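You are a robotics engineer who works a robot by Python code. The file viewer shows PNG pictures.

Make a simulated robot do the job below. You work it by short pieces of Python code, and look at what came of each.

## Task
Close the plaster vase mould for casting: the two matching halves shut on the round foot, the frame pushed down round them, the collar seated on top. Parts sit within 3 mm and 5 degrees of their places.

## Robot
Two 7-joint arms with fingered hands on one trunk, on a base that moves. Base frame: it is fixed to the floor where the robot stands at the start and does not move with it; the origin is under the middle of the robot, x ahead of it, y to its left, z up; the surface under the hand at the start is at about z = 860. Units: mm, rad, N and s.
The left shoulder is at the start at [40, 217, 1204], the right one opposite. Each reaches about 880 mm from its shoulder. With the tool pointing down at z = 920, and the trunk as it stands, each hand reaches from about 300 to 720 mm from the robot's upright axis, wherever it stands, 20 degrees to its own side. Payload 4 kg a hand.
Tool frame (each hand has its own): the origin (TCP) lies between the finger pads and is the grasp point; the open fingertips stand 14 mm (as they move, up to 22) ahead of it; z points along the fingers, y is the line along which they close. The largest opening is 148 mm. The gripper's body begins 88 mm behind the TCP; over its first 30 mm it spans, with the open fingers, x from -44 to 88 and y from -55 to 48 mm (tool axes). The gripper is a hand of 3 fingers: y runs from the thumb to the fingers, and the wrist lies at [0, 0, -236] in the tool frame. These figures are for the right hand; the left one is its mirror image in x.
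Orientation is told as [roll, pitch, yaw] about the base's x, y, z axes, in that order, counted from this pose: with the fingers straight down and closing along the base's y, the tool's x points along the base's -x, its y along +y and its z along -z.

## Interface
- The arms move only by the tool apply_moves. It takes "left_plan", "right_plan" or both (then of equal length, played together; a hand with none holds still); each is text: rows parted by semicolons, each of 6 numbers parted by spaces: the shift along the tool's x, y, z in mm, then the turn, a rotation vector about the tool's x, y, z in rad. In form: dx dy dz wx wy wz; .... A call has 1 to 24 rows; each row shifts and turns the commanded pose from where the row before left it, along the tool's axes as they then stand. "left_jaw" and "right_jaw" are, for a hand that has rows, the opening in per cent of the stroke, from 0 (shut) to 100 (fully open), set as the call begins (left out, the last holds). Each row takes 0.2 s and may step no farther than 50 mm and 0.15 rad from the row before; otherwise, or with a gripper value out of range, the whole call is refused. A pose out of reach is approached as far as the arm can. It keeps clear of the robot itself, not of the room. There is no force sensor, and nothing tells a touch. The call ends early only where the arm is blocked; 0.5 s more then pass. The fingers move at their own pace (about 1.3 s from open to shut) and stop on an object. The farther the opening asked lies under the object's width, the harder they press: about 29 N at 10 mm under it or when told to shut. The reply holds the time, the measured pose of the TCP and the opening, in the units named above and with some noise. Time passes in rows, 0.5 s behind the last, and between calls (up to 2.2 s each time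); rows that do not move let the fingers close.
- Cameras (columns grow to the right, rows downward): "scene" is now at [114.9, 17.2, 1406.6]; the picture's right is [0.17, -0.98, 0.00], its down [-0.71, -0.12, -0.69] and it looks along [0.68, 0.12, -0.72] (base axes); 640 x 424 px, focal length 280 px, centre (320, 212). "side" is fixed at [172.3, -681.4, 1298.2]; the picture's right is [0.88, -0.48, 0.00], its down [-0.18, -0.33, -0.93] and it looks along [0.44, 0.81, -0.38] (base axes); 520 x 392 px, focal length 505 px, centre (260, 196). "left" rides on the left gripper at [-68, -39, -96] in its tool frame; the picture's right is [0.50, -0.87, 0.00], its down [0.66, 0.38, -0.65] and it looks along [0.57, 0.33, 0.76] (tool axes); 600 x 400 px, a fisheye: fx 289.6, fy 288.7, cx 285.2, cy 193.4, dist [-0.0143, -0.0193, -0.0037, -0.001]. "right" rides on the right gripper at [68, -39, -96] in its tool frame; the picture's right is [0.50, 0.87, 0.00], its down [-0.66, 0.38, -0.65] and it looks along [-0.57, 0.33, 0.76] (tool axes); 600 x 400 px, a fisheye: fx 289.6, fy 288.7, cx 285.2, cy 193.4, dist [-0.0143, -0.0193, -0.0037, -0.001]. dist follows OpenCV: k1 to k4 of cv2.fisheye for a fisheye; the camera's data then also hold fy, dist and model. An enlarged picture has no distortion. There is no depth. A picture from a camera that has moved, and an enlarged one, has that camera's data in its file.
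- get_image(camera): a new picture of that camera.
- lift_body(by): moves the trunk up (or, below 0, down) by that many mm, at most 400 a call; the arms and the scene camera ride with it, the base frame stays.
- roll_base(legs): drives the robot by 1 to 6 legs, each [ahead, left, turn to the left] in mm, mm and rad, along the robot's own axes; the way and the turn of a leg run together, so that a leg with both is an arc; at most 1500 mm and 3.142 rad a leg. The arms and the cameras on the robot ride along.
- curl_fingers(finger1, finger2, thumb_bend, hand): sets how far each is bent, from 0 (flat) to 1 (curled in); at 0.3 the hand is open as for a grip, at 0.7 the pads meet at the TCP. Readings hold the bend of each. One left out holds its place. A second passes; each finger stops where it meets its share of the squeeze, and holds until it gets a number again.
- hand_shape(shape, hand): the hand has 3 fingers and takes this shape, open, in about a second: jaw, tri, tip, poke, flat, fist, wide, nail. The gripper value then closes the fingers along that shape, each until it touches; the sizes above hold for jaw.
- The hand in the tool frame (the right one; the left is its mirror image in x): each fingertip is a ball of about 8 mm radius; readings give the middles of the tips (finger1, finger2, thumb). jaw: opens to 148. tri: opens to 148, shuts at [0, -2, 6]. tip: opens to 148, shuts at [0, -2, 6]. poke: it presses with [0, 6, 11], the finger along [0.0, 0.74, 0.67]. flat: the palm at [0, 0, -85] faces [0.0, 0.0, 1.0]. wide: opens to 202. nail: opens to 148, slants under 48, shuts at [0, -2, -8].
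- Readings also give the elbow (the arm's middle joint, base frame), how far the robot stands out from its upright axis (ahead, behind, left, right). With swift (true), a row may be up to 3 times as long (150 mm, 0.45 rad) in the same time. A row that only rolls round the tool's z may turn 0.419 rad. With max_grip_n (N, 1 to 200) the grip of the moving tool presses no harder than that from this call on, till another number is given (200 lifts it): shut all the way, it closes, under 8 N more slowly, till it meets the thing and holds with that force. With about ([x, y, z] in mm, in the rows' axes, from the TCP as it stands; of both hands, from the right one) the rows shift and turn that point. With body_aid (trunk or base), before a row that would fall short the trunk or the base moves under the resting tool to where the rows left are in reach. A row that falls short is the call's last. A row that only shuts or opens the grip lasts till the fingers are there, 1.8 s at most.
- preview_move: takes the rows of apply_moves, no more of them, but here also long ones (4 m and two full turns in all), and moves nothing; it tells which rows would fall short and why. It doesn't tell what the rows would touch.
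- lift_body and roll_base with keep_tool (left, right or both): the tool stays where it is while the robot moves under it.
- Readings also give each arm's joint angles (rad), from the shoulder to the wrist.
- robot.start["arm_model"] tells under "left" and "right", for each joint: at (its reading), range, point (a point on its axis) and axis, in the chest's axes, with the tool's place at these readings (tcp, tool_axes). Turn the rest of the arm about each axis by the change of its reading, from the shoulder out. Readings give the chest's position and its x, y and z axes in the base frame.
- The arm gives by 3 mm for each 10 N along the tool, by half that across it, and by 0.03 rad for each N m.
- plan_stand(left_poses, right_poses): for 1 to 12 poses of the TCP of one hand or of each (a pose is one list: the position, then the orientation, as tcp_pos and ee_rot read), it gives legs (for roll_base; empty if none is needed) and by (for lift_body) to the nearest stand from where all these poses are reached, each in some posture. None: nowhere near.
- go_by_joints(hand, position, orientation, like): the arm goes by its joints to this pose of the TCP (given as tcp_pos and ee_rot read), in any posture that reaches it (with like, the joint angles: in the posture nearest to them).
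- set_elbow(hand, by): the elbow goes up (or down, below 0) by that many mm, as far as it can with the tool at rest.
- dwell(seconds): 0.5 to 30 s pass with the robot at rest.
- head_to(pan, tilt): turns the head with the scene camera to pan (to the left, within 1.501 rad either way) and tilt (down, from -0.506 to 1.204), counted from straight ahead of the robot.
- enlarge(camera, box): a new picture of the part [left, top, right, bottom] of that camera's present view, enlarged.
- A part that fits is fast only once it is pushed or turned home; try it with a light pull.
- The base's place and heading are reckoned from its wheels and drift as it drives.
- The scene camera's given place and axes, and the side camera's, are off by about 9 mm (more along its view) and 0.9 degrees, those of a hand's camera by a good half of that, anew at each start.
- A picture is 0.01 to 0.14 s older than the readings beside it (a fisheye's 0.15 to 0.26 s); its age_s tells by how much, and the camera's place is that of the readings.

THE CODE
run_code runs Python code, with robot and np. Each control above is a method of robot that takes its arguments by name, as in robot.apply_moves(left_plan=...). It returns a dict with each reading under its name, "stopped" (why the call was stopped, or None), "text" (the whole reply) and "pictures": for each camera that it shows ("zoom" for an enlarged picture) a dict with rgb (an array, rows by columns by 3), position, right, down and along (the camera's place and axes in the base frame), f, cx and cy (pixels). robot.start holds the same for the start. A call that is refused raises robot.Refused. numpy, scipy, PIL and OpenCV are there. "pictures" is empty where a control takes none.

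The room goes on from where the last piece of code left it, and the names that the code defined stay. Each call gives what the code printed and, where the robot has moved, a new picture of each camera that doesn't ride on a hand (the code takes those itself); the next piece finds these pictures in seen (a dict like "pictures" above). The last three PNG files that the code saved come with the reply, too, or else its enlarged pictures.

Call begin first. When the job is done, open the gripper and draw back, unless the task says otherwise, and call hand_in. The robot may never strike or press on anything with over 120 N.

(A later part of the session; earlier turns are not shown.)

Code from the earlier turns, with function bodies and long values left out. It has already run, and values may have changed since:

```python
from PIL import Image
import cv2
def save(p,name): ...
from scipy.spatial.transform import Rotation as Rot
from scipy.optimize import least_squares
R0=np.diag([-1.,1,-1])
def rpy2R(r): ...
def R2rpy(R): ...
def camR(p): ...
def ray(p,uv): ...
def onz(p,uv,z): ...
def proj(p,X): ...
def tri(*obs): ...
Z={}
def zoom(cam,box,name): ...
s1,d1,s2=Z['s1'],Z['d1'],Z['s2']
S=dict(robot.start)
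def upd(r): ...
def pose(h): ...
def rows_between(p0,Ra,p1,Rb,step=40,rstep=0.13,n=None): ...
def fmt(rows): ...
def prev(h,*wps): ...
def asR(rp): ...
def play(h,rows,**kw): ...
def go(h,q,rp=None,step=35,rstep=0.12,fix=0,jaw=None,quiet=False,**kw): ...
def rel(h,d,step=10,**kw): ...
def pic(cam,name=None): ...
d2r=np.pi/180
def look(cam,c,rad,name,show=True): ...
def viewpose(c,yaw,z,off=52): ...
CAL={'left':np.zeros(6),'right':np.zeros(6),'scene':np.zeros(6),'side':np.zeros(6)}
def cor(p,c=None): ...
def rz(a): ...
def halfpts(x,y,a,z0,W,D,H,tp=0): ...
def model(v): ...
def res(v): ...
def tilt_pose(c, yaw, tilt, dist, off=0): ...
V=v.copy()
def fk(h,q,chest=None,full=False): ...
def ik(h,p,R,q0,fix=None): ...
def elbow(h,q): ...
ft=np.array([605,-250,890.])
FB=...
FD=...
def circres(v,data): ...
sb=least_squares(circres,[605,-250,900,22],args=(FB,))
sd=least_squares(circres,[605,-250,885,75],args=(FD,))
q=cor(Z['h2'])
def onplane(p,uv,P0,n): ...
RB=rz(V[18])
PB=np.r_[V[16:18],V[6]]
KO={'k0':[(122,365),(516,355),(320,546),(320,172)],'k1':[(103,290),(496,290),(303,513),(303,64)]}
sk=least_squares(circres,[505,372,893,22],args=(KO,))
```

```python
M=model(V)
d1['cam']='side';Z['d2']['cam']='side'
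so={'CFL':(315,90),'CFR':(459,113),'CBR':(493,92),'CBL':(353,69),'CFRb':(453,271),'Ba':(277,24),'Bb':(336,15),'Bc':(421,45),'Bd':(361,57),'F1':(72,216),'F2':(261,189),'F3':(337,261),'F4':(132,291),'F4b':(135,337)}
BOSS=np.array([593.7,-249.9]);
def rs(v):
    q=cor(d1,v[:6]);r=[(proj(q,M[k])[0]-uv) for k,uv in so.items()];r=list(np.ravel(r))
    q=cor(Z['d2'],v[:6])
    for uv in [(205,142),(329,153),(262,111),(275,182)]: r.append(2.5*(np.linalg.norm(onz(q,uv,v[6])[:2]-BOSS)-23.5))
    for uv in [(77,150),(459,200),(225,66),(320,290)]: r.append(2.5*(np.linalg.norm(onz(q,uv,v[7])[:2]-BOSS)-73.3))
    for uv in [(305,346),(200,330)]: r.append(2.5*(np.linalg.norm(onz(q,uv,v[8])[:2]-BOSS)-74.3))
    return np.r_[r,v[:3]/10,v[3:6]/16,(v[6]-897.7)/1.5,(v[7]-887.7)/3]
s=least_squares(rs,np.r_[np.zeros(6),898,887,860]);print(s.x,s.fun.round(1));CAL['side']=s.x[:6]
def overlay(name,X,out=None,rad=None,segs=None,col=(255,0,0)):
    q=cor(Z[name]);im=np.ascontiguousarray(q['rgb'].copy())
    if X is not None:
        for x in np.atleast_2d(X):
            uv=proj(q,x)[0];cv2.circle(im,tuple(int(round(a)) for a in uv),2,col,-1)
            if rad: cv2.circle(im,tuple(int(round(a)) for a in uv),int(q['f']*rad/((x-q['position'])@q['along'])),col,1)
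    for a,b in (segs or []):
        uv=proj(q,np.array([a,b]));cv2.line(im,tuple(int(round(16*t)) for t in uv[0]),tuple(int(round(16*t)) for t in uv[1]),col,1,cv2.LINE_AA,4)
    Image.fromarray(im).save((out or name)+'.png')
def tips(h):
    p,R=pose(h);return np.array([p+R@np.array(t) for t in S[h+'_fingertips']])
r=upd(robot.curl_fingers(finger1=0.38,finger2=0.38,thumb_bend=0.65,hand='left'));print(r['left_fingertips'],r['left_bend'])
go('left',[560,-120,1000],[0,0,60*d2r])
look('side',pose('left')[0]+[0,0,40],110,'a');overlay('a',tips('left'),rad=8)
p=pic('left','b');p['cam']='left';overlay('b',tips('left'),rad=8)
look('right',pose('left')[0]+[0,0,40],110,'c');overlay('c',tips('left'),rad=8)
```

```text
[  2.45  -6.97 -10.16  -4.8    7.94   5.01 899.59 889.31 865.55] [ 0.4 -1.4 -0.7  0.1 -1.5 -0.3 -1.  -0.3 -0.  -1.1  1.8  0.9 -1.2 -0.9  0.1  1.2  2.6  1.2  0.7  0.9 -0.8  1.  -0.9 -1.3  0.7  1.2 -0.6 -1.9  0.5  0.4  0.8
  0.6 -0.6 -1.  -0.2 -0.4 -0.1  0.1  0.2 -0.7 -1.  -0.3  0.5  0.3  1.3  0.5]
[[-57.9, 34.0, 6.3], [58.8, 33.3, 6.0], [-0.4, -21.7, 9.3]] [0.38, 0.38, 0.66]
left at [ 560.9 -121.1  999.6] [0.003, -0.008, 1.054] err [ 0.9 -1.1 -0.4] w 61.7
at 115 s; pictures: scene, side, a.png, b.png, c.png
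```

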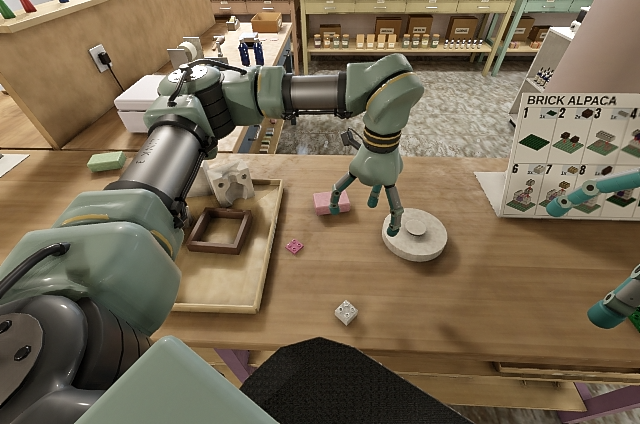

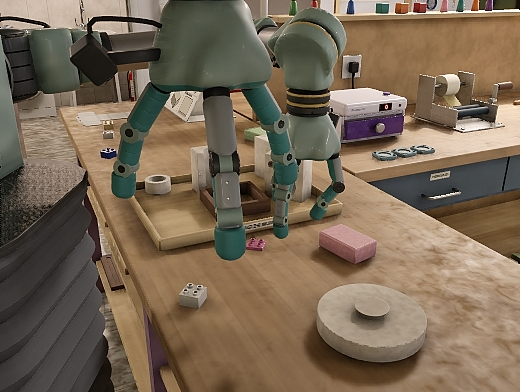

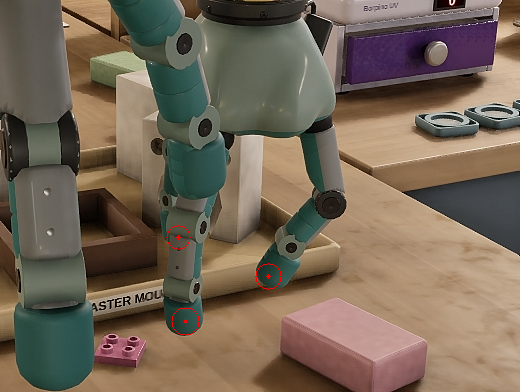

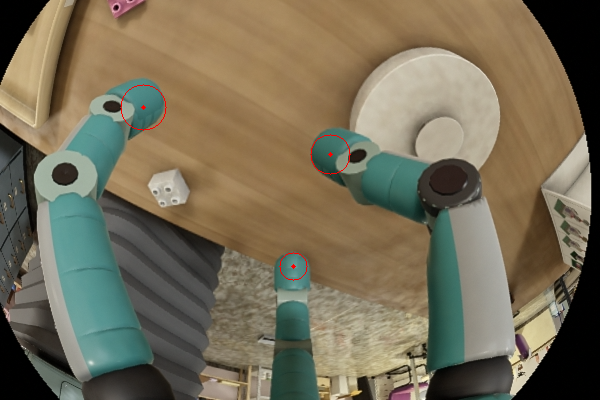

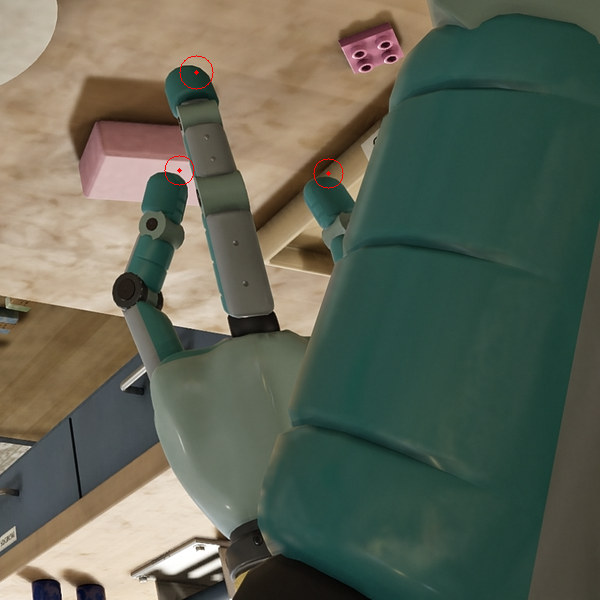

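```python
go('left',[640,20,1050],[0,0,100*d2r])
for b,f in [(0.6,0.32),(0.64,0.34),(0.68,0.36),(0.7,0.38),(0.72,0.40),(0.75,0.42),(0.8,0.44),(0.9,0.32),(0.62,0.32)]:
    r=upd(robot.curl_fingers(finger1=f,finger2=f,thumb_bend=b,hand='left'));a=r['left_fingertips'];r=upd(robot.dwell(seconds=0.6));print(b,f,a[2],r['left_fingertips'],r['left_bend'])
```

```text
left at [ 642.    18.8 1049. ] [0.003, 0.006, 1.737] err [ 2.  -1.2 -1. ] w 61.7
0.6 0.32 [-0.2, -25.7, 6.2] [[-67.9, 38.4, 6.6], [67.7, 38.4, 5.8], [-0.2, -25.7, 6.2]] [0.32, 0.32, 0.6]
0.64 0.34 [-0.6, -19.7, 5.8] [[-64.8, 37.7, 6.0], [64.9, 37.8, 5.9], [-0.6, -19.7, 5.8]] [0.34, 0.34, 0.64]
0.68 0.36 [0.1, -12.7, 6.2] [[-61.8, 35.7, 5.7], [62.5, 35.7, 6.5], [0.1, -12.7, 6.2]] [0.36, 0.36, 0.68]
0.7 0.38 [-0.2, -8.4, 6.2] [[-59.7, 34.1, 6.0], [59.5, 34.2, 5.9], [-0.2, -8.4, 6.2]] [0.38, 0.38, 0.7]
0.72 0.4 [0.0, -4.4, 4.4] [[-55.4, 30.9, 6.1], [55.6, 32.1, 7.1], [0.0, -4.4, 4.4]] [0.4, 0.4, 0.72]
0.75 0.42 [0.1, 0.8, 0.7] [[-52.1, 29.4, 6.4], [52.2, 31.3, 5.8], [0.1, 0.8, 0.7]] [0.42, 0.42, 0.76]
0.8 0.44 [0.3, 10.5, -10.7] [[-49.0, 28.1, 5.9], [49.5, 27.5, 5.9], [0.3, 10.5, -10.7]] [0.44, 0.44, 0.84]
0.9 0.32 [-0.1, 22.0, -25.2] [[-67.9, 38.0, 6.1], [68.2, 38.4, 5.8], [-0.1, 22.0, -25.2]] [0.32, 0.32, 0.95]
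0.62 0.32 [-0.2, -22.5, 6.2] [[-67.9, 38.0, 6.1], [68.2, 38.4, 5.8], [1.0, -23.1, 6.3]] [0.32, 0.32, 0.62]
at 132 s; pictures: scene, side
```

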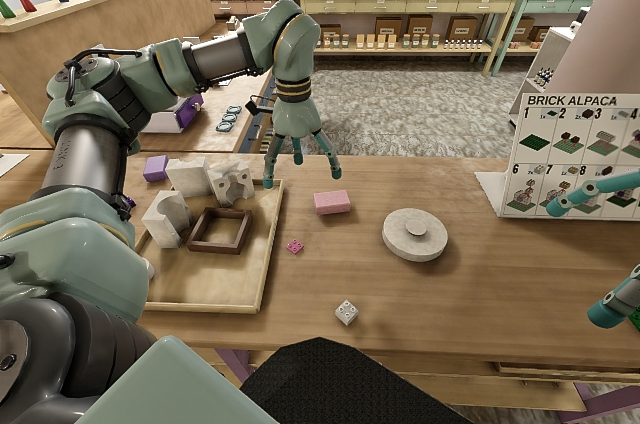

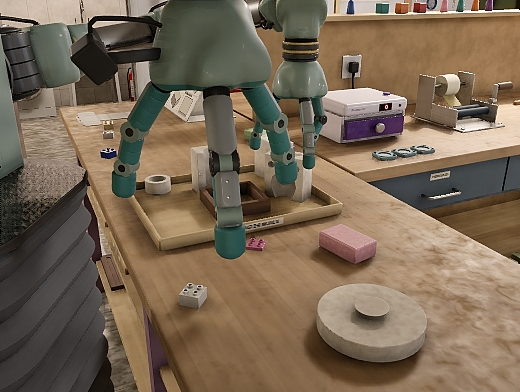

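```python
W,D,H=94.,46.3,98.
def boxsegs(P,R,W=W,D=D,H=H,y0=0,toponly=False):
    c=lambda x,y,z:np.array(P)+R@np.array([x,y,z])
    q=[(W/2,y0),(W/2,y0-D),(-W/2,y0-D),(-W/2,y0)];s=[]
    for i in range(4):
        a,b=q[i],q[(i+1)%4];s+=[(c(*a,H),c(*b,H))]
        if not toponly: s+=[(c(*a,0),c(*b,0)),(c(*a,0),c(*a,H))]
    return s
PC=np.r_[V[13:15],869.];aC=V[15]
g=PC-42*rz(aC)[:,1]
go('left',[g[0],g[1],1050],[0,0,aC]); go('left',[g[0],g[1],1000],[0,0,aC],fix=2); upd(robot.dwell(seconds=0.5))
look('left',PC+[20,12,90],70,'c0'); overlay('c0',None,'a',segs=boxsegs(PC,rz(aC)))
save(Z['c0']['full'],'b.png')
```

```text
left at [ 761.8  224.3 1049.1] [-0.007, 0.0, 2.112] err [-1.68  1.9  -0.9 ] w 77.0
left at [ 761.8  222.5 1000.2] [-0.002, -0.003, 2.109] err [-1.68  0.1   0.2 ] w 77.0
at 137 s; pictures: scene, side, c0.png, a.png, b.png
```

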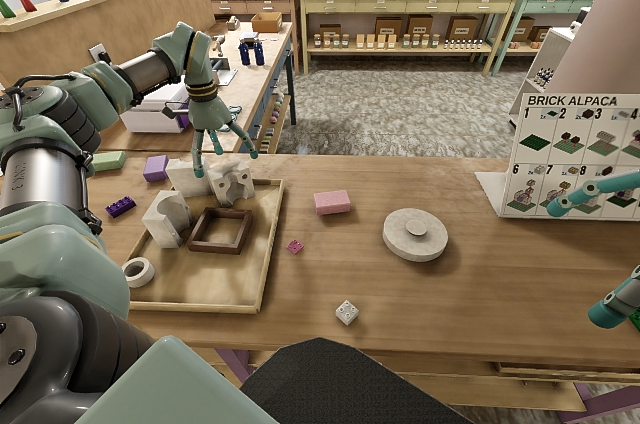

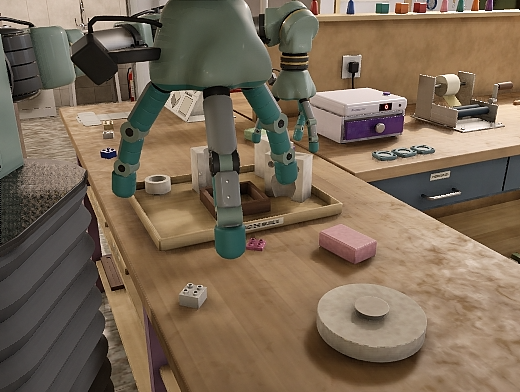

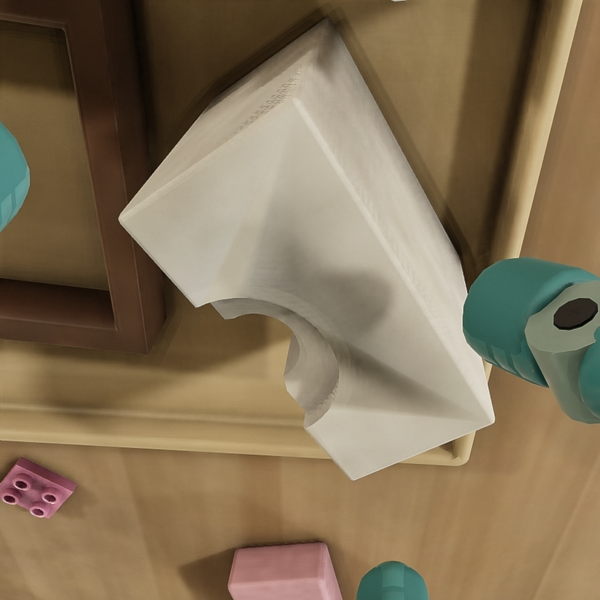

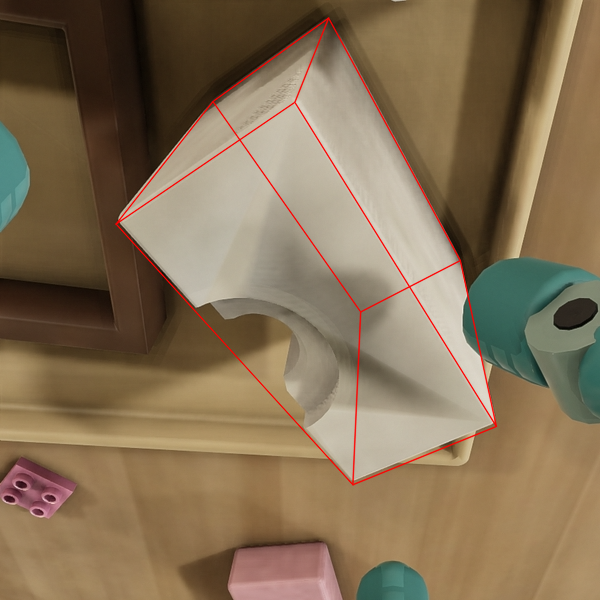

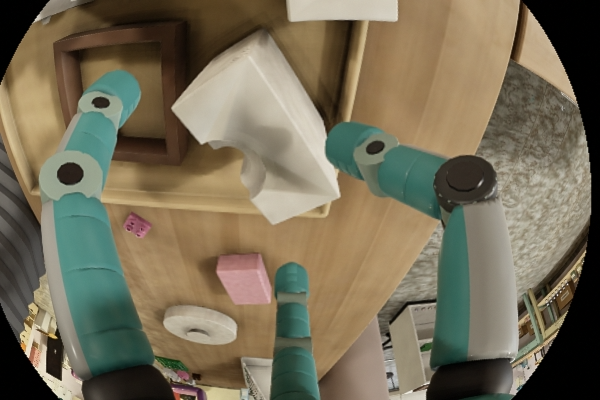

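```python
p0=pose('left')[0];log=[]
def step(h,d,rot=None,n=1,**kw):
    p,R=pose(h);R1=R if rot is None else Rot.from_rotvec(rot).as_matrix()@R
    return play(h,rows_between(p,R,p+np.array(d,float),R1,n=n),**kw)
for d in [[0,0,0]]*3+[[.5,0,0]]*6+[[-.5,0,0]]*6+[[0,.5,0]]*4+[[0,-.5,0]]*4:
    step('left',d);print(d,pose('left')[0]-p0,S['left_ee_rot'])
```

```text
[0, 0, 0] [0.  0.1 0. ] [-0.002, -0.003, 2.109]
[0, 0, 0] [0. 0. 0.] [-0.002, -0.003, 2.109]
[0, 0, 0] [0. 0. 0.] [-0.002, -0.003, 2.109]
[0.5, 0, 0] [ 2.2  0.  -1.1] [-0.002, -0.003, 2.109]
[0.5, 0, 0] [ 2.3  0.1 -1. ] [-0.002, -0.003, 2.109]
[0.5, 0, 0] [3.1 0.  1. ] [-0.002, -0.003, 2.109]
[0.5, 0, 0] [ 3.2  0.4 -0.2] [-0.002, -0.003, 2.109]
[0.5, 0, 0] [ 3.3  0.4 -0.3] [-0.002, -0.003, 2.109]
[0.5, 0, 0] [2.9 0.6 0. ] [-0.002, -0.003, 2.109]
[-0.5, 0, 0] [3.  0.6 0. ] [-0.002, -0.003, 2.109]
[-0.5, 0, 0] [ 3.4  0.2 -0.7] [-0.004, -0.003, 2.109]
[-0.5, 0, 0] [ 3.1  0.2 -0.7] [-0.002, -0.003, 2.109]
[-0.5, 0, 0] [ 2.2  0.  -1.9] [-0.004, -0.003, 2.109]
[-0.5, 0, 0] [ 2.1  0.  -1.8] [-0.004, -0.003, 2.109]
[-0.5, 0, 0] [ 2.2  0.1 -1.9] [-0.002, -0.003, 2.109]
[0, 0.5, 0] [ 2.1  0.1 -1.9] [-0.002, -0.003, 2.109]
[0, 0.5, 0] [ 1.8  0.4 -1.8] [-0.002, -0.003, 2.109]
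[0, 0.5, 0] [ 1.6  1.1 -0.1] [-0.002, -0.003, 2.109]
[0, 0.5, 0] [ 1.6  1.2 -0.1] [-0.002, -0.003, 2.109]
[0, -0.5, 0] [ 1.6  1.2 -0.1] [-0.002, -0.003, 2.109]
[0, -0.5, 0] [ 1.6  1.7 -0.8] [-0.002, -0.003, 2.109]
[0, -0.5, 0] [ 1.6  0.8 -0.4] [-0.002, -0.003, 2.109]
[0, -0.5, 0] [ 1.5  0.6 -0.4] [-0.002, -0.003, 2.109]
at 146 s; pictures: scene, side
```

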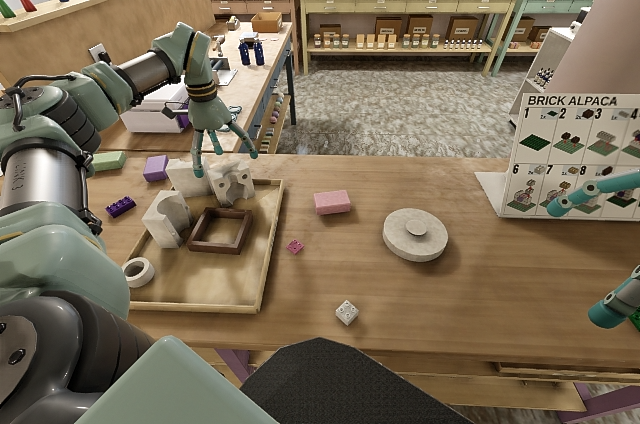

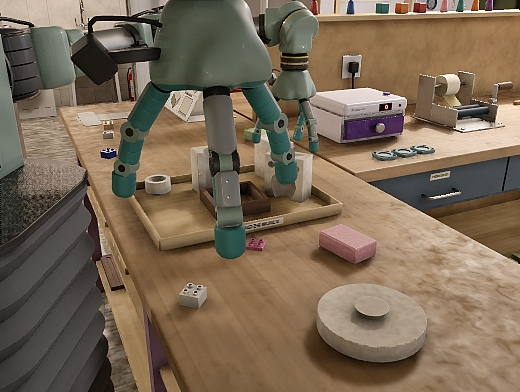

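```python
def fine(h,q,rp,tol=0.6,rtol=0.005,it=6,gain=0.7,wz=1.0,quiet=False):
    q=np.array(q,float);Rq=asR(rp)
    for i in range(it):
        p,R=pose(h);e=q-p;rv=Rot.from_matrix(Rq@R.T).as_rotvec()
        if np.linalg.norm(e*[1,1,wz])<tol and np.linalg.norm(rv)<rtol: break
        if np.linalg.norm(e)>12: print('far',e);break
        r=step(h,e*gain,rv*gain)
        if r.get('stopped'): break
    p,R=pose(h)
    if not quiet: print(h,'fine',p,S[h+'_ee_rot'],'err',p-q,'it',i)
g=PC-42*rz(aC)[:,1]+[0.3,0.5,0]
go('left',[g[0],g[1],975],[0,0,aC],step=12); go('left',[g[0],g[1],944],[0,0,aC],step=10); fine('left',[g[0],g[1],944],[0,0,aC])
p=pic('left','a');p['cam']='left';overlay('a',tips('left'),segs=boxsegs(PC,rz(aC),toponly=True))
look('scene',PC+[20,12,70],100,'b')
print(S['left_fingertips'])
```

```text
left at [763.9 220.9 974.8] [0.004, 0.005, 2.115] err [ 0.12 -2.   -0.2 ] w 77.0
left at [764.9 224.  944.3] [-0.002, 0.002, 2.107] err [1.12 1.1  0.3 ] w 77.0
left fine [763.4 221.8 944.7] [-0.001, 0.001, 2.109] err [-0.38 -1.1   0.7 ] it 5
[[-67.9, 38.0, 6.1], [68.2, 38.4, 5.8], [1.0, -23.1, 6.3]]
at 152 s; pictures: scene, side, a.png, b.png
```

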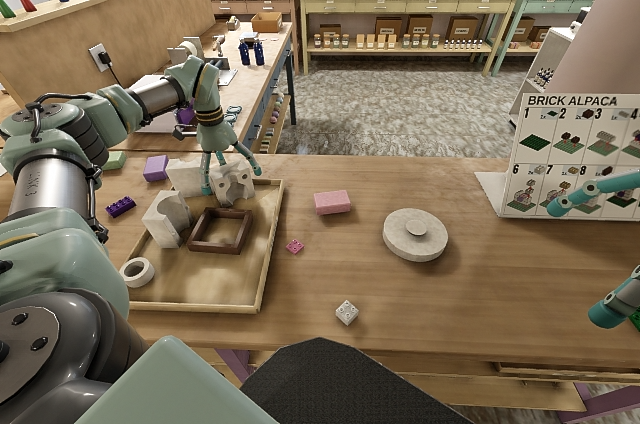

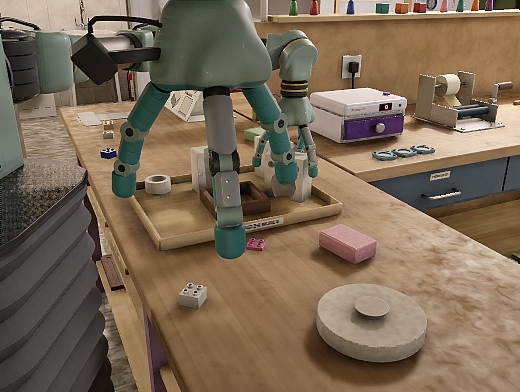

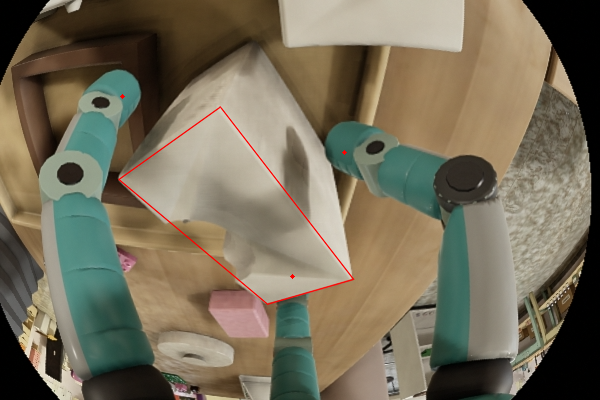

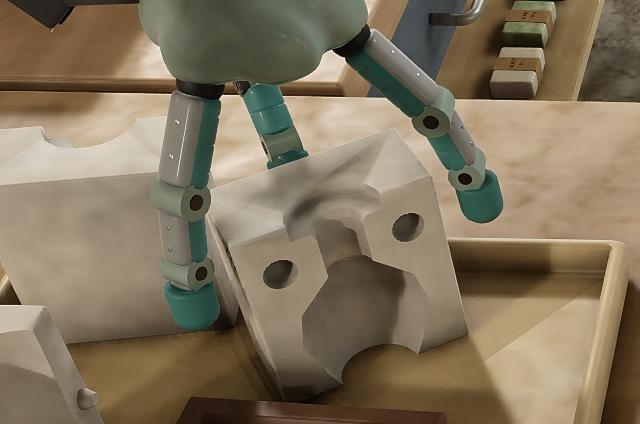

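```python
def curl(h,f1=None,f2=None,t=None):
    kw={k:v for k,v in dict(finger1=f1,finger2=f2,thumb_bend=t).items() if v is not None}
    r=upd(robot.curl_fingers(hand=h,**kw));print(h,r[h+'_bend'],r[h+'_fingertips'],r[h+'_tcp_pos'],r[h+'_ee_rot']);return r
curl('left',0.375,0.375,0.665)
r=curl('left',0.48,0.48,0.72); print(r['text'])
upd(robot.dwell(seconds=0.5));print(S['left_fingertips'])
p=pic('left','a');p['cam']='left';overlay('a',tips('left'),segs=boxsegs(PC,rz(aC),toponly=True))
look('scene',PC+[20,12,70],100,'b')
```

```text
left [0.37, 0.37, 0.66] [[-60.0, 34.6, 5.4], [60.2, 34.9, 6.3], [-0.9, -16.2, 6.3]] [763.4, 222.0, 944.6] [-0.001, 0.001, 2.109]
left [0.41, 0.41, 0.76] [[-53.0, 30.6, 6.2], [54.2, 31.4, 5.9], [-0.2, 3.1, 1.3]] [764.7, 222.1, 942.8] [0.002, 0.0, 2.111]
time_s: 153.9
left_tcp_pos: [764.7, 222.1, 942.8]
left_ee_rot: [0.002, 0.0, 2.111]
left_grip_width: 45.7
left_shape: fingers
left_bend: [0.41, 0.41, 0.76]
left_fingertips: [[-53.0, 30.6, 6.2], [54.2, 31.4, 5.9], [-0.2, 3.1, 1.3]]
left_joint angles: [1.504, 1.236, -1.539, 1.216, -2.168, 1.855, 0.525]
left_elbow: [511.5, 349.8, 1192.3]
right_tcp_pos: [319.5, -338.6, 1152.3]
right_ee_rot: [-0.001, -0.004, -0.298]
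right_grip_width: 146.1
right_shape: jaw
right_bend: [0.3, 0.3, 0.31]
right_fingertips: [[71.2, 40.8, 6.0], [-71.2, 41.3, 6.0], [-0.4, -82.5, 6.5]]
right_joint angles: [1.944, 0.578, -1.447, 1.92, -1.936, 2.192, 1.902]
right_elbow: [106.1, -513.9, 1325.8]
trunk travel left (down, up): [-375.0, 131.0]
robot x, y, heading: [46.6, -1.1, -0.598]
stands out: [530.0, 276.0, 680.0, 454.0]
chest position: [50.9, -2.0, 1200.7]
chest axes: [[0.8281, -0.5606, -0.0042], [0.5606, 0.8281, -0.0014], [0.0043, -0.0012, 1.0]]
head pan, tilt: [0.578, 0.799]
[[-53.0, 30.6, 6.2], [54.2, 31.4, 5.9], [-0.1, 2.1, 0.0]]
at 154 s; pictures: scene, side, a.png, b.png
```

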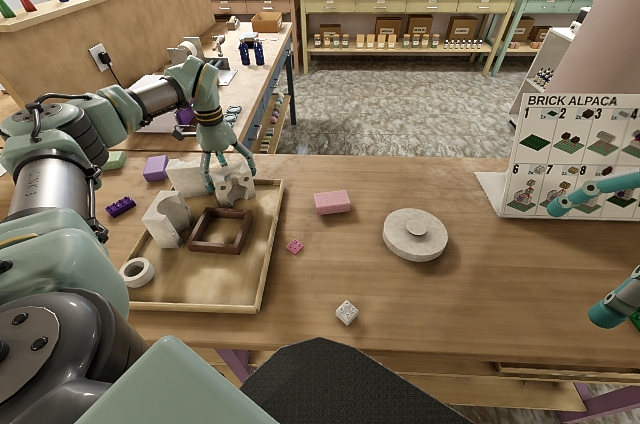

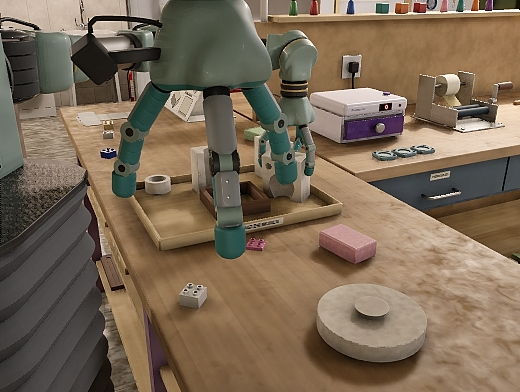

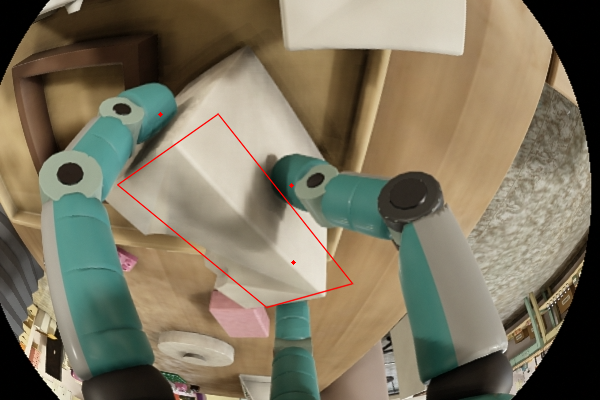

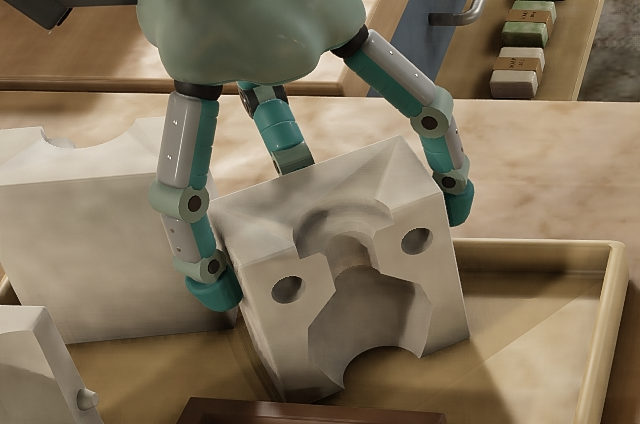

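```python
curl('left',0.385,0.385)
curl('left',0.36,0.36)
for t in [0.715,0.70,0.685,0.67,0.65]: curl('left',t=t)
p=pic('left','a');p['cam']='left';overlay('a',tips('left'),segs=boxsegs(PC,rz(aC),toponly=True))
look('scene',PC+[20,12,70],100,'b')
```

```text
left [0.37, 0.38, 0.71] [[-59.2, 34.1, 6.8], [59.2, 34.9, 6.6], [-0.2, -5.3, 5.5]] [765.2, 222.5, 943.0] [0.001, 0.0, 2.107]
left [0.36, 0.36, 0.71] [[-61.8, 34.5, 6.3], [61.3, 34.9, 5.7], [-0.9, -5.9, 5.2]] [765.1, 222.4, 943.0] [0.001, 0.0, 2.107]
left [0.36, 0.36, 0.7] [[-61.8, 34.5, 6.3], [61.3, 34.9, 5.7], [-0.9, -5.9, 5.2]] [765.1, 222.4, 943.0] [0.001, 0.0, 2.107]
left [0.36, 0.36, 0.7] [[-61.8, 34.5, 6.3], [61.3, 34.9, 5.7], [0.2, -7.8, 6.5]] [765.1, 222.5, 943.0] [0.001, 0.0, 2.107]
left [0.36, 0.36, 0.68] [[-61.8, 34.5, 6.3], [61.3, 34.9, 5.7], [0.0, -12.5, 6.3]] [765.1, 222.5, 943.0] [0.001, 0.0, 2.107]
left [0.36, 0.36, 0.67] [[-61.8, 34.5, 6.3], [61.3, 34.9, 5.7], [0.4, -14.5, 5.5]] [765.1, 222.5, 943.0] [0.001, 0.0, 2.107]
left [0.36, 0.36, 0.65] [[-61.8, 34.5, 6.3], [61.3, 34.9, 5.7], [0.3, -16.5, 6.1]] [765.1, 222.5, 943.0] [0.001, 0.0, 2.107]
at 161 s; pictures: scene, side, a.png, b.png
```

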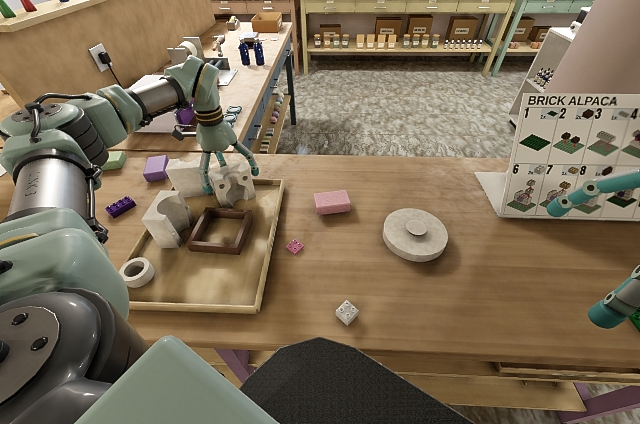

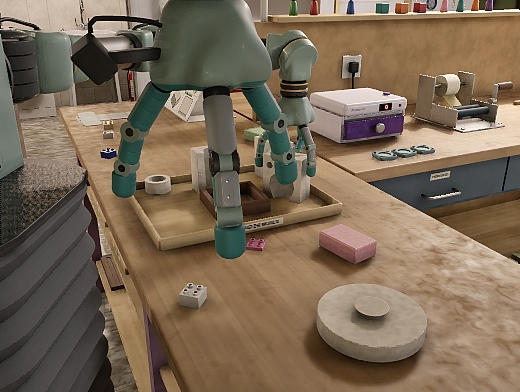

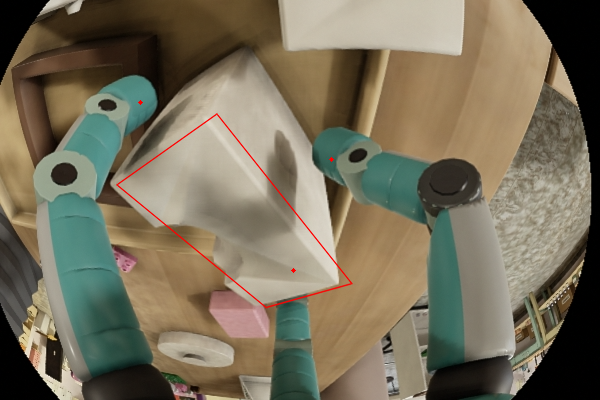

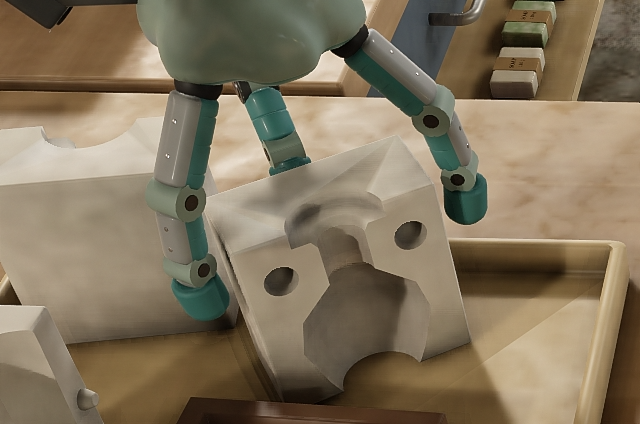

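```python
from scipy.ndimage import map_coordinates,gaussian_filter,binary_dilation
def prep(q):
    if '_lab' not in q:
        q['_lab']=gaussian_filter(cv2.cvtColor(q['rgb'],cv2.COLOR_RGB2LAB).astype(float)*[1,2,2],(0.8,0.8,0))
        r=q['rgb'].astype(int);q['_mask']=binary_dilation((r[...,1]>r[...,0]+12),iterations=6)
    return q
def box_edges(P,R,cam,sx,y0,y1,z0,z1,inner=False,gap=None,skip=()):
    # edges of a box that show as an outline from cam
    c=R.T@(np.array(cam)-P);vis={'x+':c[0]>sx,'x-':c[0]<-sx,'y+':c[1]>y1,'y-':c[1]<y0,'z+':c[2]>z1,'z-':c[2]<z0}
    X={'x+':sx,'x-':-sx};Y={'y+':y1,'y-':y0};ZZ={'z+':z1,'z-':z0};E=[]
    for a in X:
        for b in Y:E.append((a,b,(X[a],Y[b],z0),(X[a],Y[b],z1)))
        for b in ZZ:E.append((a,b,(X[a],y0,ZZ[b]),(X[a],y1,ZZ[b])))
    for a in Y:
        for b in ZZ:
            if gap and a=='y+': E+=[(a,b,(-sx,Y[a],ZZ[b]),(-gap,Y[a],ZZ[b])),(a,b,(sx,Y[a],ZZ[b]),(gap,Y[a],ZZ[b]))]
            else:E.append((a,b,(-sx,Y[a],ZZ[b]),(sx,Y[a],ZZ[b])))
    return [(np.array(p,float),np.array(q,float)) for a,b,p,q in E if (vis[a]!=vis[b] or (inner and vis[a])) and a+b not in skip and b not in skip]
def edgefit(items,posefun,x0,prior=None,search=(22,10,5,4),thr=2.0,out=None,verbose=True):
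    # items: list of (view name, local segments); posefun(x)->(P,R) or function of local points
    x=np.array(x0,float);x00=x.copy()
    def wp(x,L):
        o=posefun(x,L);return o
    for sr in search:
        data=[]
        for name,segs in items:
            prep(Z[name]);q=cor(Z[name]);Hh,Ww=q['rgb'].shape[:2];Ls=[];Ts=[]
            for a,b in segs:
                n=max(1,int(np.linalg.norm(b-a)/3.5));t=(np.arange(n)+.5)/n*.9+.05 if n>1 else np.array([.5])
                Ls+=list(a+np.outer(t,b-a));Ts+=[(b-a)/np.linalg.norm(b-a)]*n
            Ls=np.array(Ls);Ts=np.array(Ts);uv=proj(q,wp(x,Ls));tg=proj(q,wp(x,Ls+Ts*.3))-uv;tg/=np.linalg.norm(tg,axis=1)[:,None];nr=np.c_[-tg[:,1],tg[:,0]]
            o=np.arange(-sr-1,sr+1.01,.5);keep=[];tar=[]
            for i in range(len(uv)):
                if not(3<uv[i,0]<Ww-3 and 3<uv[i,1]<Hh-3):continue
                pts=uv[i]+o[:,None,None]*nr[i]+np.arange(-3,4,1.5)[None,:,None]*tg[i]
                pr=np.stack([map_coordinates(q['_lab'][...,c],[pts[...,1],pts[...,0]],order=1,mode='nearest').mean(1) for c in range(3)],1)
                g=np.linalg.norm(np.gradient(pr,.5,axis=0),axis=1);k=np.argmax(g*np.exp(-.5*(o/(1.2*sr))**2))
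                if g[k]<thr or k in(0,len(o)-1):continue
                den=g[k-1]-2*g[k]+g[k+1];dk=np.clip(.5*(g[k-1]-g[k+1])/den,-1,1) if den<0 else 0
                t=uv[i]+(o[k]+.5*dk)*nr[i]
                if q['_mask'][int(np.clip(t[1],0,Hh-1)),int(np.clip(t[0],0,Ww-1))] or q['_mask'][int(uv[i,1]),int(uv[i,0])]:continue
                keep.append(i);tar.append(t)
            if keep:data.append((name,q,Ls[keep],nr[keep],np.array(tar)))
        def f(x):
            r=[((proj(q,wp(x,L))-t)*n).sum(1) for _,q,L,n,t in data]
            if prior is not None:r.append((x-x00)/np.array(prior))
            return np.concatenate(r)
        s=least_squares(f,x,loss='cauchy',f_scale=max(1,sr/4),x_scale='jac');x=s.x
    if verbose:print('fit',x,'n',len(s.fun),'med',round(np.median(abs(s.fun)),2),'inl',round(np.mean(abs(s.fun)<2),2))
    if out:
        ims=[]
        for (name,segs) in items:
            q=cor(Z[name]);im=np.ascontiguousarray(q['rgb'].copy())
            for a,b in segs:
                uv=proj(q,wp(x,np.array([a,b])));cv2.line(im,tuple(int(round(16*t)) for t in uv[0]),tuple(int(round(16*t)) for t in uv[1]),(255,0,0),1,cv2.LINE_AA,4)
            for d in data:
                if d[0]==name:
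                    for t in d[4]:cv2.circle(im,(int(round(t[0])),int(round(t[1]))),1,(0,0,255),-1)
            ims.append(im)
        hh=max(i.shape[0] for i in ims);Image.fromarray(np.hstack([np.pad(i,((0,hh-i.shape[0]),(0,0),(0,0))) for i in ims])).save(out+'.png')
    return x
def fit_half(names,P,R,free=(0,1,5),out='fit',skip=(),search=(22,10,5,4),prior=None):
    def PR(x):
        v=np.zeros(6);v[list(free)]=x;Q=Rot.from_rotvec(v[3:]*d2r).as_matrix()@R
        return P+R@[0,0,70]+v[:3]-Q@[0,0,70],Q
    items=[(n,box_edges(P,R,cor(Z[n])['position'],W/2-.2,-D+.2,-.2,0,H-.2,gap=24,skip=skip)) for n in names]
    x=edgefit(items,lambda x,L:PR(x)[0]+L@PR(x)[1].T,np.zeros(len(free)),out=out,search=search,prior=prior);return PR(x)
def intool(h,P,R):
    p,Rt=pose(h);return Rt.T@(P-p),Rt.T@R
look('left',PC+[20,12,75],62,'c1',show=False)
PC2,RC2=fit_half(['c1'],PC+3*rz(aC)[:,1],rz(aC),search=(35,15,6,4));print(PC2,Rot.from_matrix(RC2).as_euler('xyz')/d2r,intool('left',PC2,RC2))
```

```text
fit [-2.23  1.1  -0.99] n 99 med 0.3 inl 0.98
[722.66 200.34 869.  ] [  0.     0.   119.99] (array([-2.63, 47.73, 74.05]), array([[-1.  , -0.01, -0.  ],
       [-0.01,  1.  ,  0.  ],
       [-0.  ,  0.  , -1.  ]]))
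at 161 s; pictures: fit.png
```

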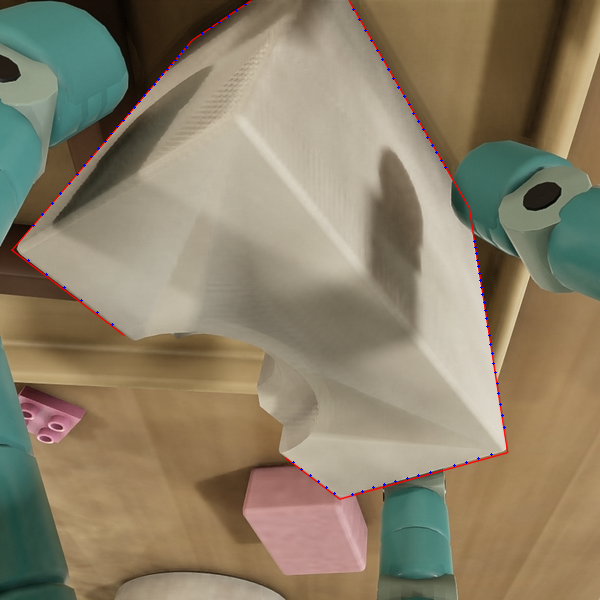

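```python
PC=PC2;aC=np.arctan2(RC2[1,0],RC2[0,0])
g=PC-42*rz(aC)[:,1]
curl('left',0.35,0.35,0.65)
fine('left',[g[0],g[1],944],[0,0,aC],tol=0.8);print(intool('left',PC,rz(aC))[0])
curl('left',0.38,0.38,0.675)
curl('left',0.48,0.48)
look('left',PC+[20,12,75],62,'c2',show=False)
P,R=fit_half(['c2'],PC,rz(aC),free=(0,1,2,3,4,5));print(P,Rot.from_matrix(R).as_euler('xyz')/d2r,intool('left',P,R))
look('scene',PC+[20,12,70],100,'b')
```

```text
left [0.35, 0.35, 0.65] [[-63.4, 35.8, 5.9], [62.7, 37.4, 6.0], [0.3, -16.5, 6.1]] [765.1, 222.5, 943.0] [0.001, 0.0, 2.107]
left fine [760.4 220.7 943.4] [0.005, -0.002, 2.099] err [ 1.36 -0.63 -0.6 ] it 5
[-1.28 42.48 74.62]
left [0.38, 0.38, 0.67] [[-58.4, 33.6, 5.3], [57.8, 34.5, 6.2], [0.2, -14.1, 5.6]] [760.4, 220.7, 943.4] [0.005, -0.002, 2.099]
left [0.42, 0.42, 0.67] [[-52.1, 27.0, 7.1], [53.5, 26.4, 6.9], [0.2, -14.1, 5.6]] [760.2, 220.5, 943.3] [0.005, -0.002, 2.099]
fit [ 3.24  1.81 -0.09  0.24  0.18  0.22] n 74 med 0.14 inl 0.99
[725.68 202.43 868.91] [  0.04  -0.29 120.21] (array([-1.64, 38.55, 74.59]), array([[-1., -0.,  0.],
       [-0.,  1.,  0.],
       [-0.,  0., -1.]]))
at 168 s; pictures: scene, side, fit.png, b.png
```

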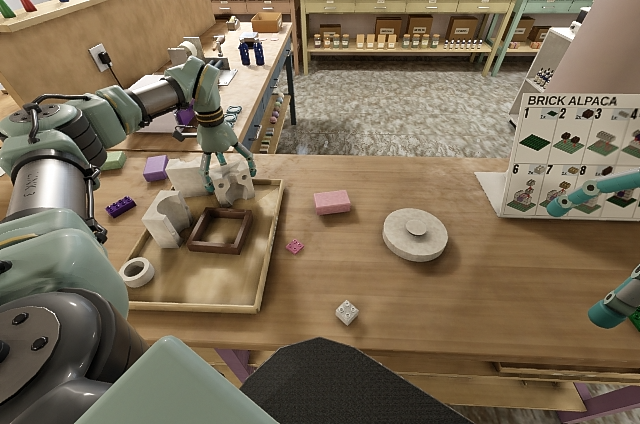

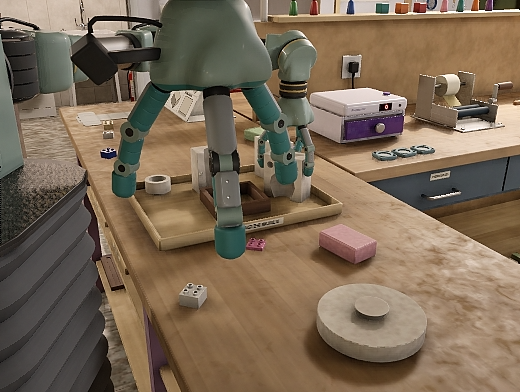

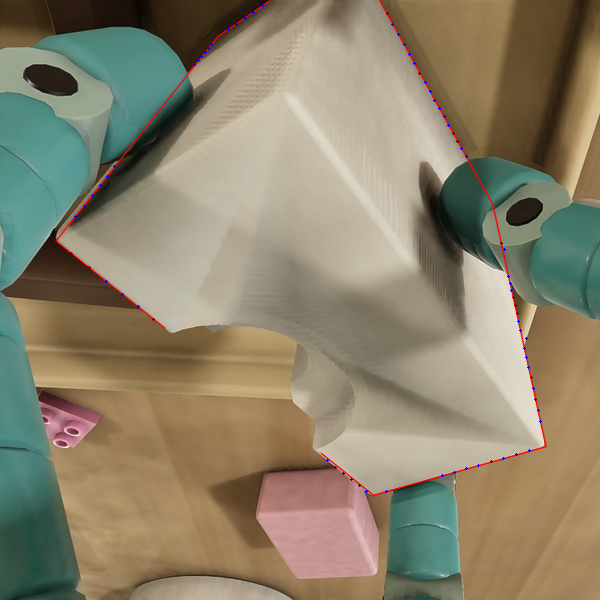

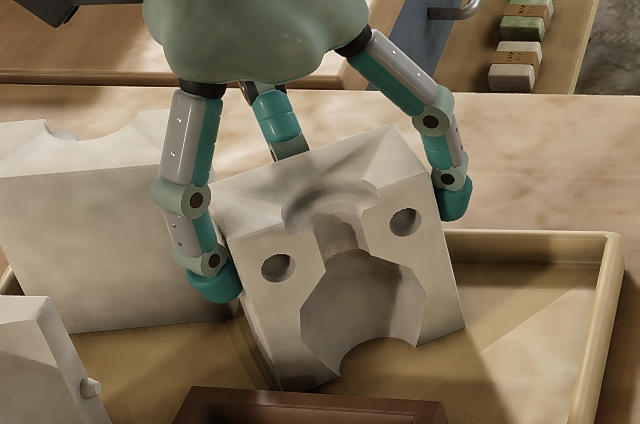

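```python
def held_fit(h,Pt,Rt_,name,out='fit',free=(0,1,2,3,4,5),**kw):
    p,Rt=pose(h);P,R=p+Rt@Pt,Rt@Rt_
    look(h,P+R@[0,-20,72],66,name,show=False)
    P,R=fit_half([name],P,R,free=free,out=out,**kw);a,b=intool(h,P,R)
    print('world',P,Rot.from_matrix(R).as_euler('xyz')/d2r,'tool',a,Rot.from_matrix(R0@b).as_rotvec()/d2r);return a,b
HT=intool('left',P,R)
curl('left',t=0.69)
HT=held_fit('left',*HT,'c3')
rel('left',[0,0,15],step=4); upd(robot.dwell(seconds=0.5))
HT=held_fit('left',*HT,'c4');print(S['left_fingertips'])
look('scene',PC+[20,12,70],100,'b')
```

```text
left [0.41, 0.41, 0.7] [[-52.7, 30.7, 6.5], [53.7, 31.1, 7.1], [0.0, -8.0, 6.2]] [760.2, 220.7, 943.1] [0.007, -0.003, 2.1]
fit [-3.83 -2.55 -0.14  0.12  0.29 -0.27] n 78 med 0.14 inl 0.96
world [721.35 200.19 868.65] [  0.34  -0.6  120.  ] tool [-1.69 43.37 74.76] [-0.06 -0.43 -0.32]
left moved [-0.1  1.2 16. ] asked [ 0.  0. 15.] at [760.1 221.9 959.1] [0.003, -0.001, 2.101]
fit [ 0.96 -1.66 -1.43  1.61 -2.09 -0.17] n 79 med 0.27 inl 0.97
world [724.99 201.72 883.01] [ -2.5   -0.85 119.85] tool [-0.18 40.18 76.11] [-2.68 -0.78 -0.48]
[[-52.7, 30.7, 6.5], [53.7, 31.1, 7.1], [0.0, -8.0, 6.2]]
at 170 s; pictures: scene, side, fit.png, b.png
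```

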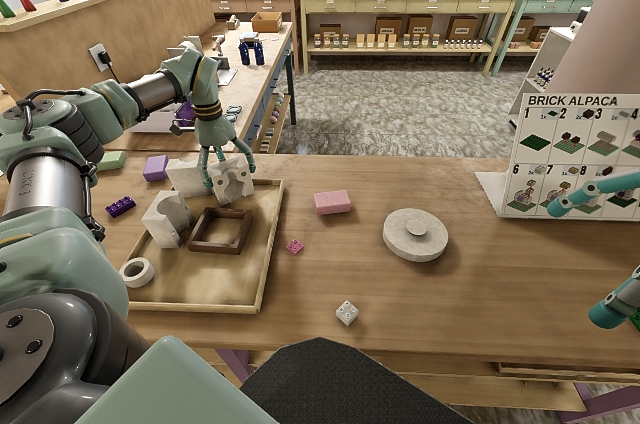

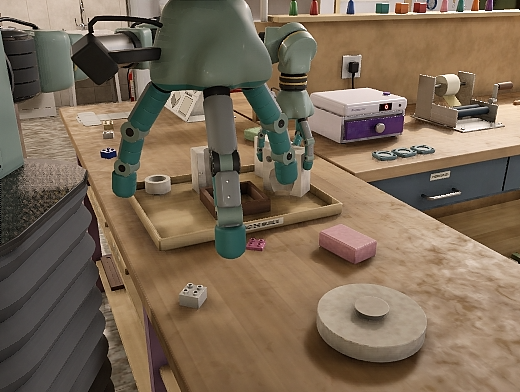

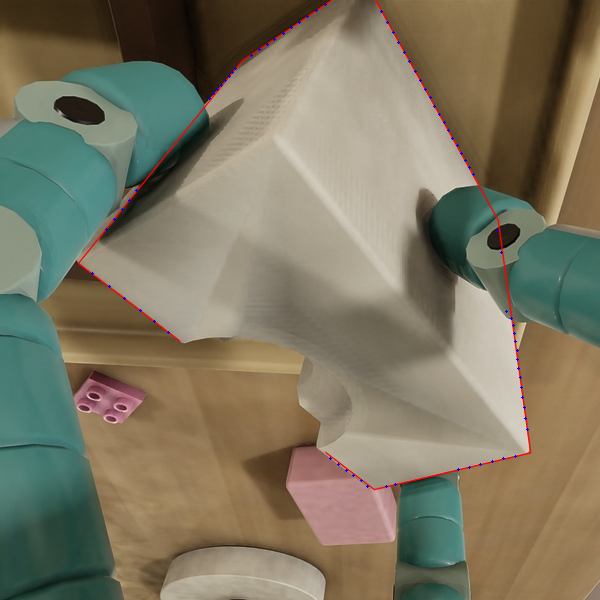

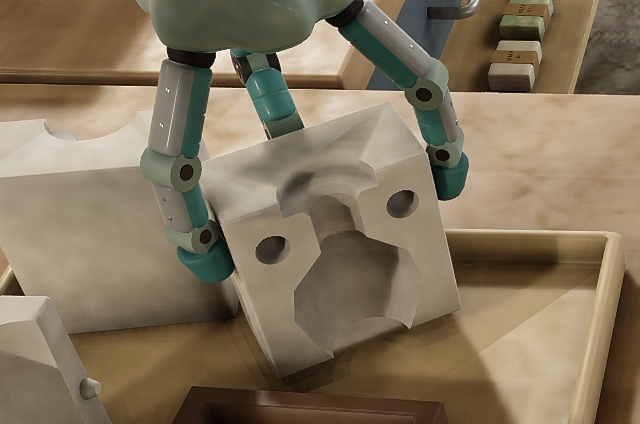

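```python
upd(robot.dwell(seconds=3))
HT=held_fit('left',*HT,'c5')
go('left',[750,205,1010],[0,0,aC],step=12)
upd(robot.dwell(seconds=0.5));HT=held_fit('left',*HT,'c6');print(S['left_fingertips'])
print(prev('left',([680,60,1010],[0,0,aC]),([640,-100,1010],[0,0,45*d2r]),([570,-300,1010],[0,0,-29*d2r]),([560,-310,962],[0,0,-29*d2r])))
```

```text
fit [-0.02 -0.01  0.   -0.01 -0.01  0.03] n 77 med 0.28 inl 0.97
world [724.98 201.7  882.91] [ -2.51  -0.84 119.88] tool [-0.17 40.19 76.11] [-2.68 -0.77 -0.46]
left at [ 750.1  203.7 1009.8] [0.002, -0.002, 2.092] err [ 0.1 -1.3 -0.2] w 50.7
fit [ 0.63  0.6   0.54  0.03 -0.32  0.  ] n 77 med 0.31 inl 0.97
world [715.85 184.71 934.15] [ -2.68  -0.93 119.43] tool [-0.22 39.   75.55] [-2.97 -0.64 -0.44]
[[-52.7, 30.7, 6.5], [53.7, 31.1, 7.1], [0.0, -8.0, 6.2]]
every row is in reach
left fingertips at the last pose, as now bent (base frame): [[621.0, -308.0, 954.0], [528.0, -256.0, 953.0], [555.0, -316.0, 954.0]]
at 175 s; pictures: scene, side, fit.png
```

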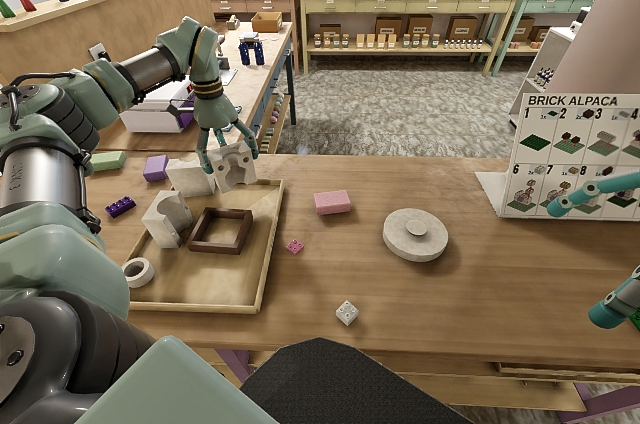

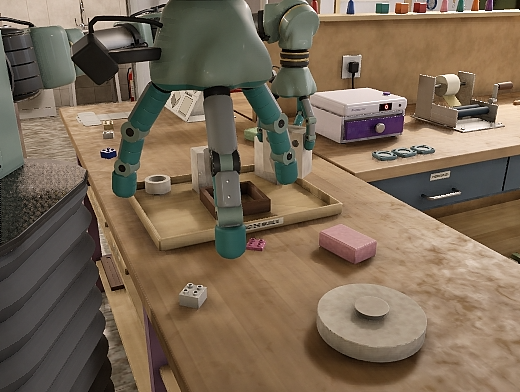

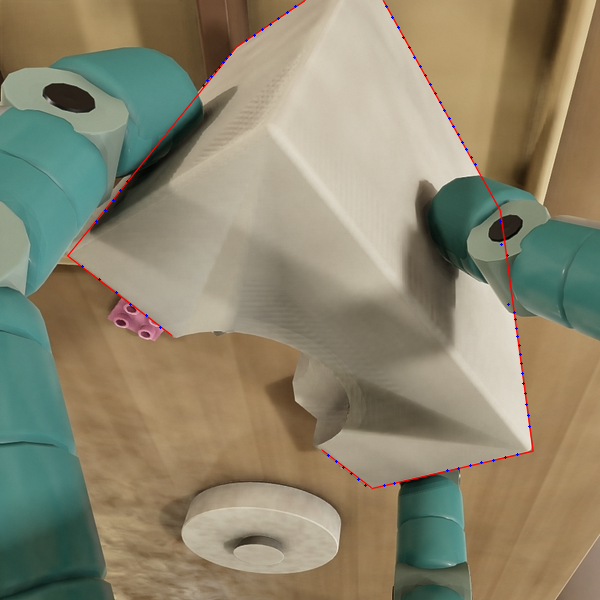

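```python
def tcp_for(HT,P,R):
    Rt=R@HT[1].T;return P-Rt@HT[0],Rt
aF=-29*d2r;RF=rz(aF);ZD=888.
go('left',[680,60,1010],[0,0,aC],step=25)
go('left',[640,-100,1010],[0,0,45*d2r],step=25,rstep=0.1)
p,R=tcp_for(HT,np.r_[BOSS,ZD+35]-22*RF[:,1],RF)
go('left',[p[0],p[1],1010],[0,0,aF],step=25,rstep=0.1)
go('left',p,R,step=10);upd(robot.dwell(seconds=0.5))
HT=held_fit('left',*HT,'c7');print(S['left_fingertips'],S['left_joint angles'])
look('scene',np.r_[BOSS,930],120,'a');look('side',np.r_[BOSS,930],110,'b')
```

```text
left at [ 679.5   59.7 1010.7] [-0.004, -0.001, 2.093] err [-0.5 -0.3  0.7] w 50.4
left at [ 640.8  -99.6 1008.7] [-0.008, 0.0, 0.79] err [ 0.8  0.4 -1.3] w 50.4
left at [ 561.4 -307.5 1009.6] [0.003, 0.002, -0.511] err [-1.67 -0.42 -0.4 ] w 50.4
left at [ 564.8 -306.2  997.6] [0.056, 0.008, -0.495] err [1.73 0.88 1.18] w 50.4
fit [ 1.83  0.85 -0.83 -0.08  0.99  0.79] n 61 med 0.13 inl 0.97
world [ 585.5  -267.29  923.53] [ -0.3    0.66 -28.04] tool [-0.42 39.91 76.42] [-3.51  0.21  0.32]
[[-52.7, 29.7, 7.6], [54.7, 29.8, 7.3], [0.2, -7.4, 4.7]] [1.719, 0.106, -1.766, 1.038, -1.974, 1.871, -1.155]
at 186 s; pictures: scene, side, fit.png, a.png, b.png
```

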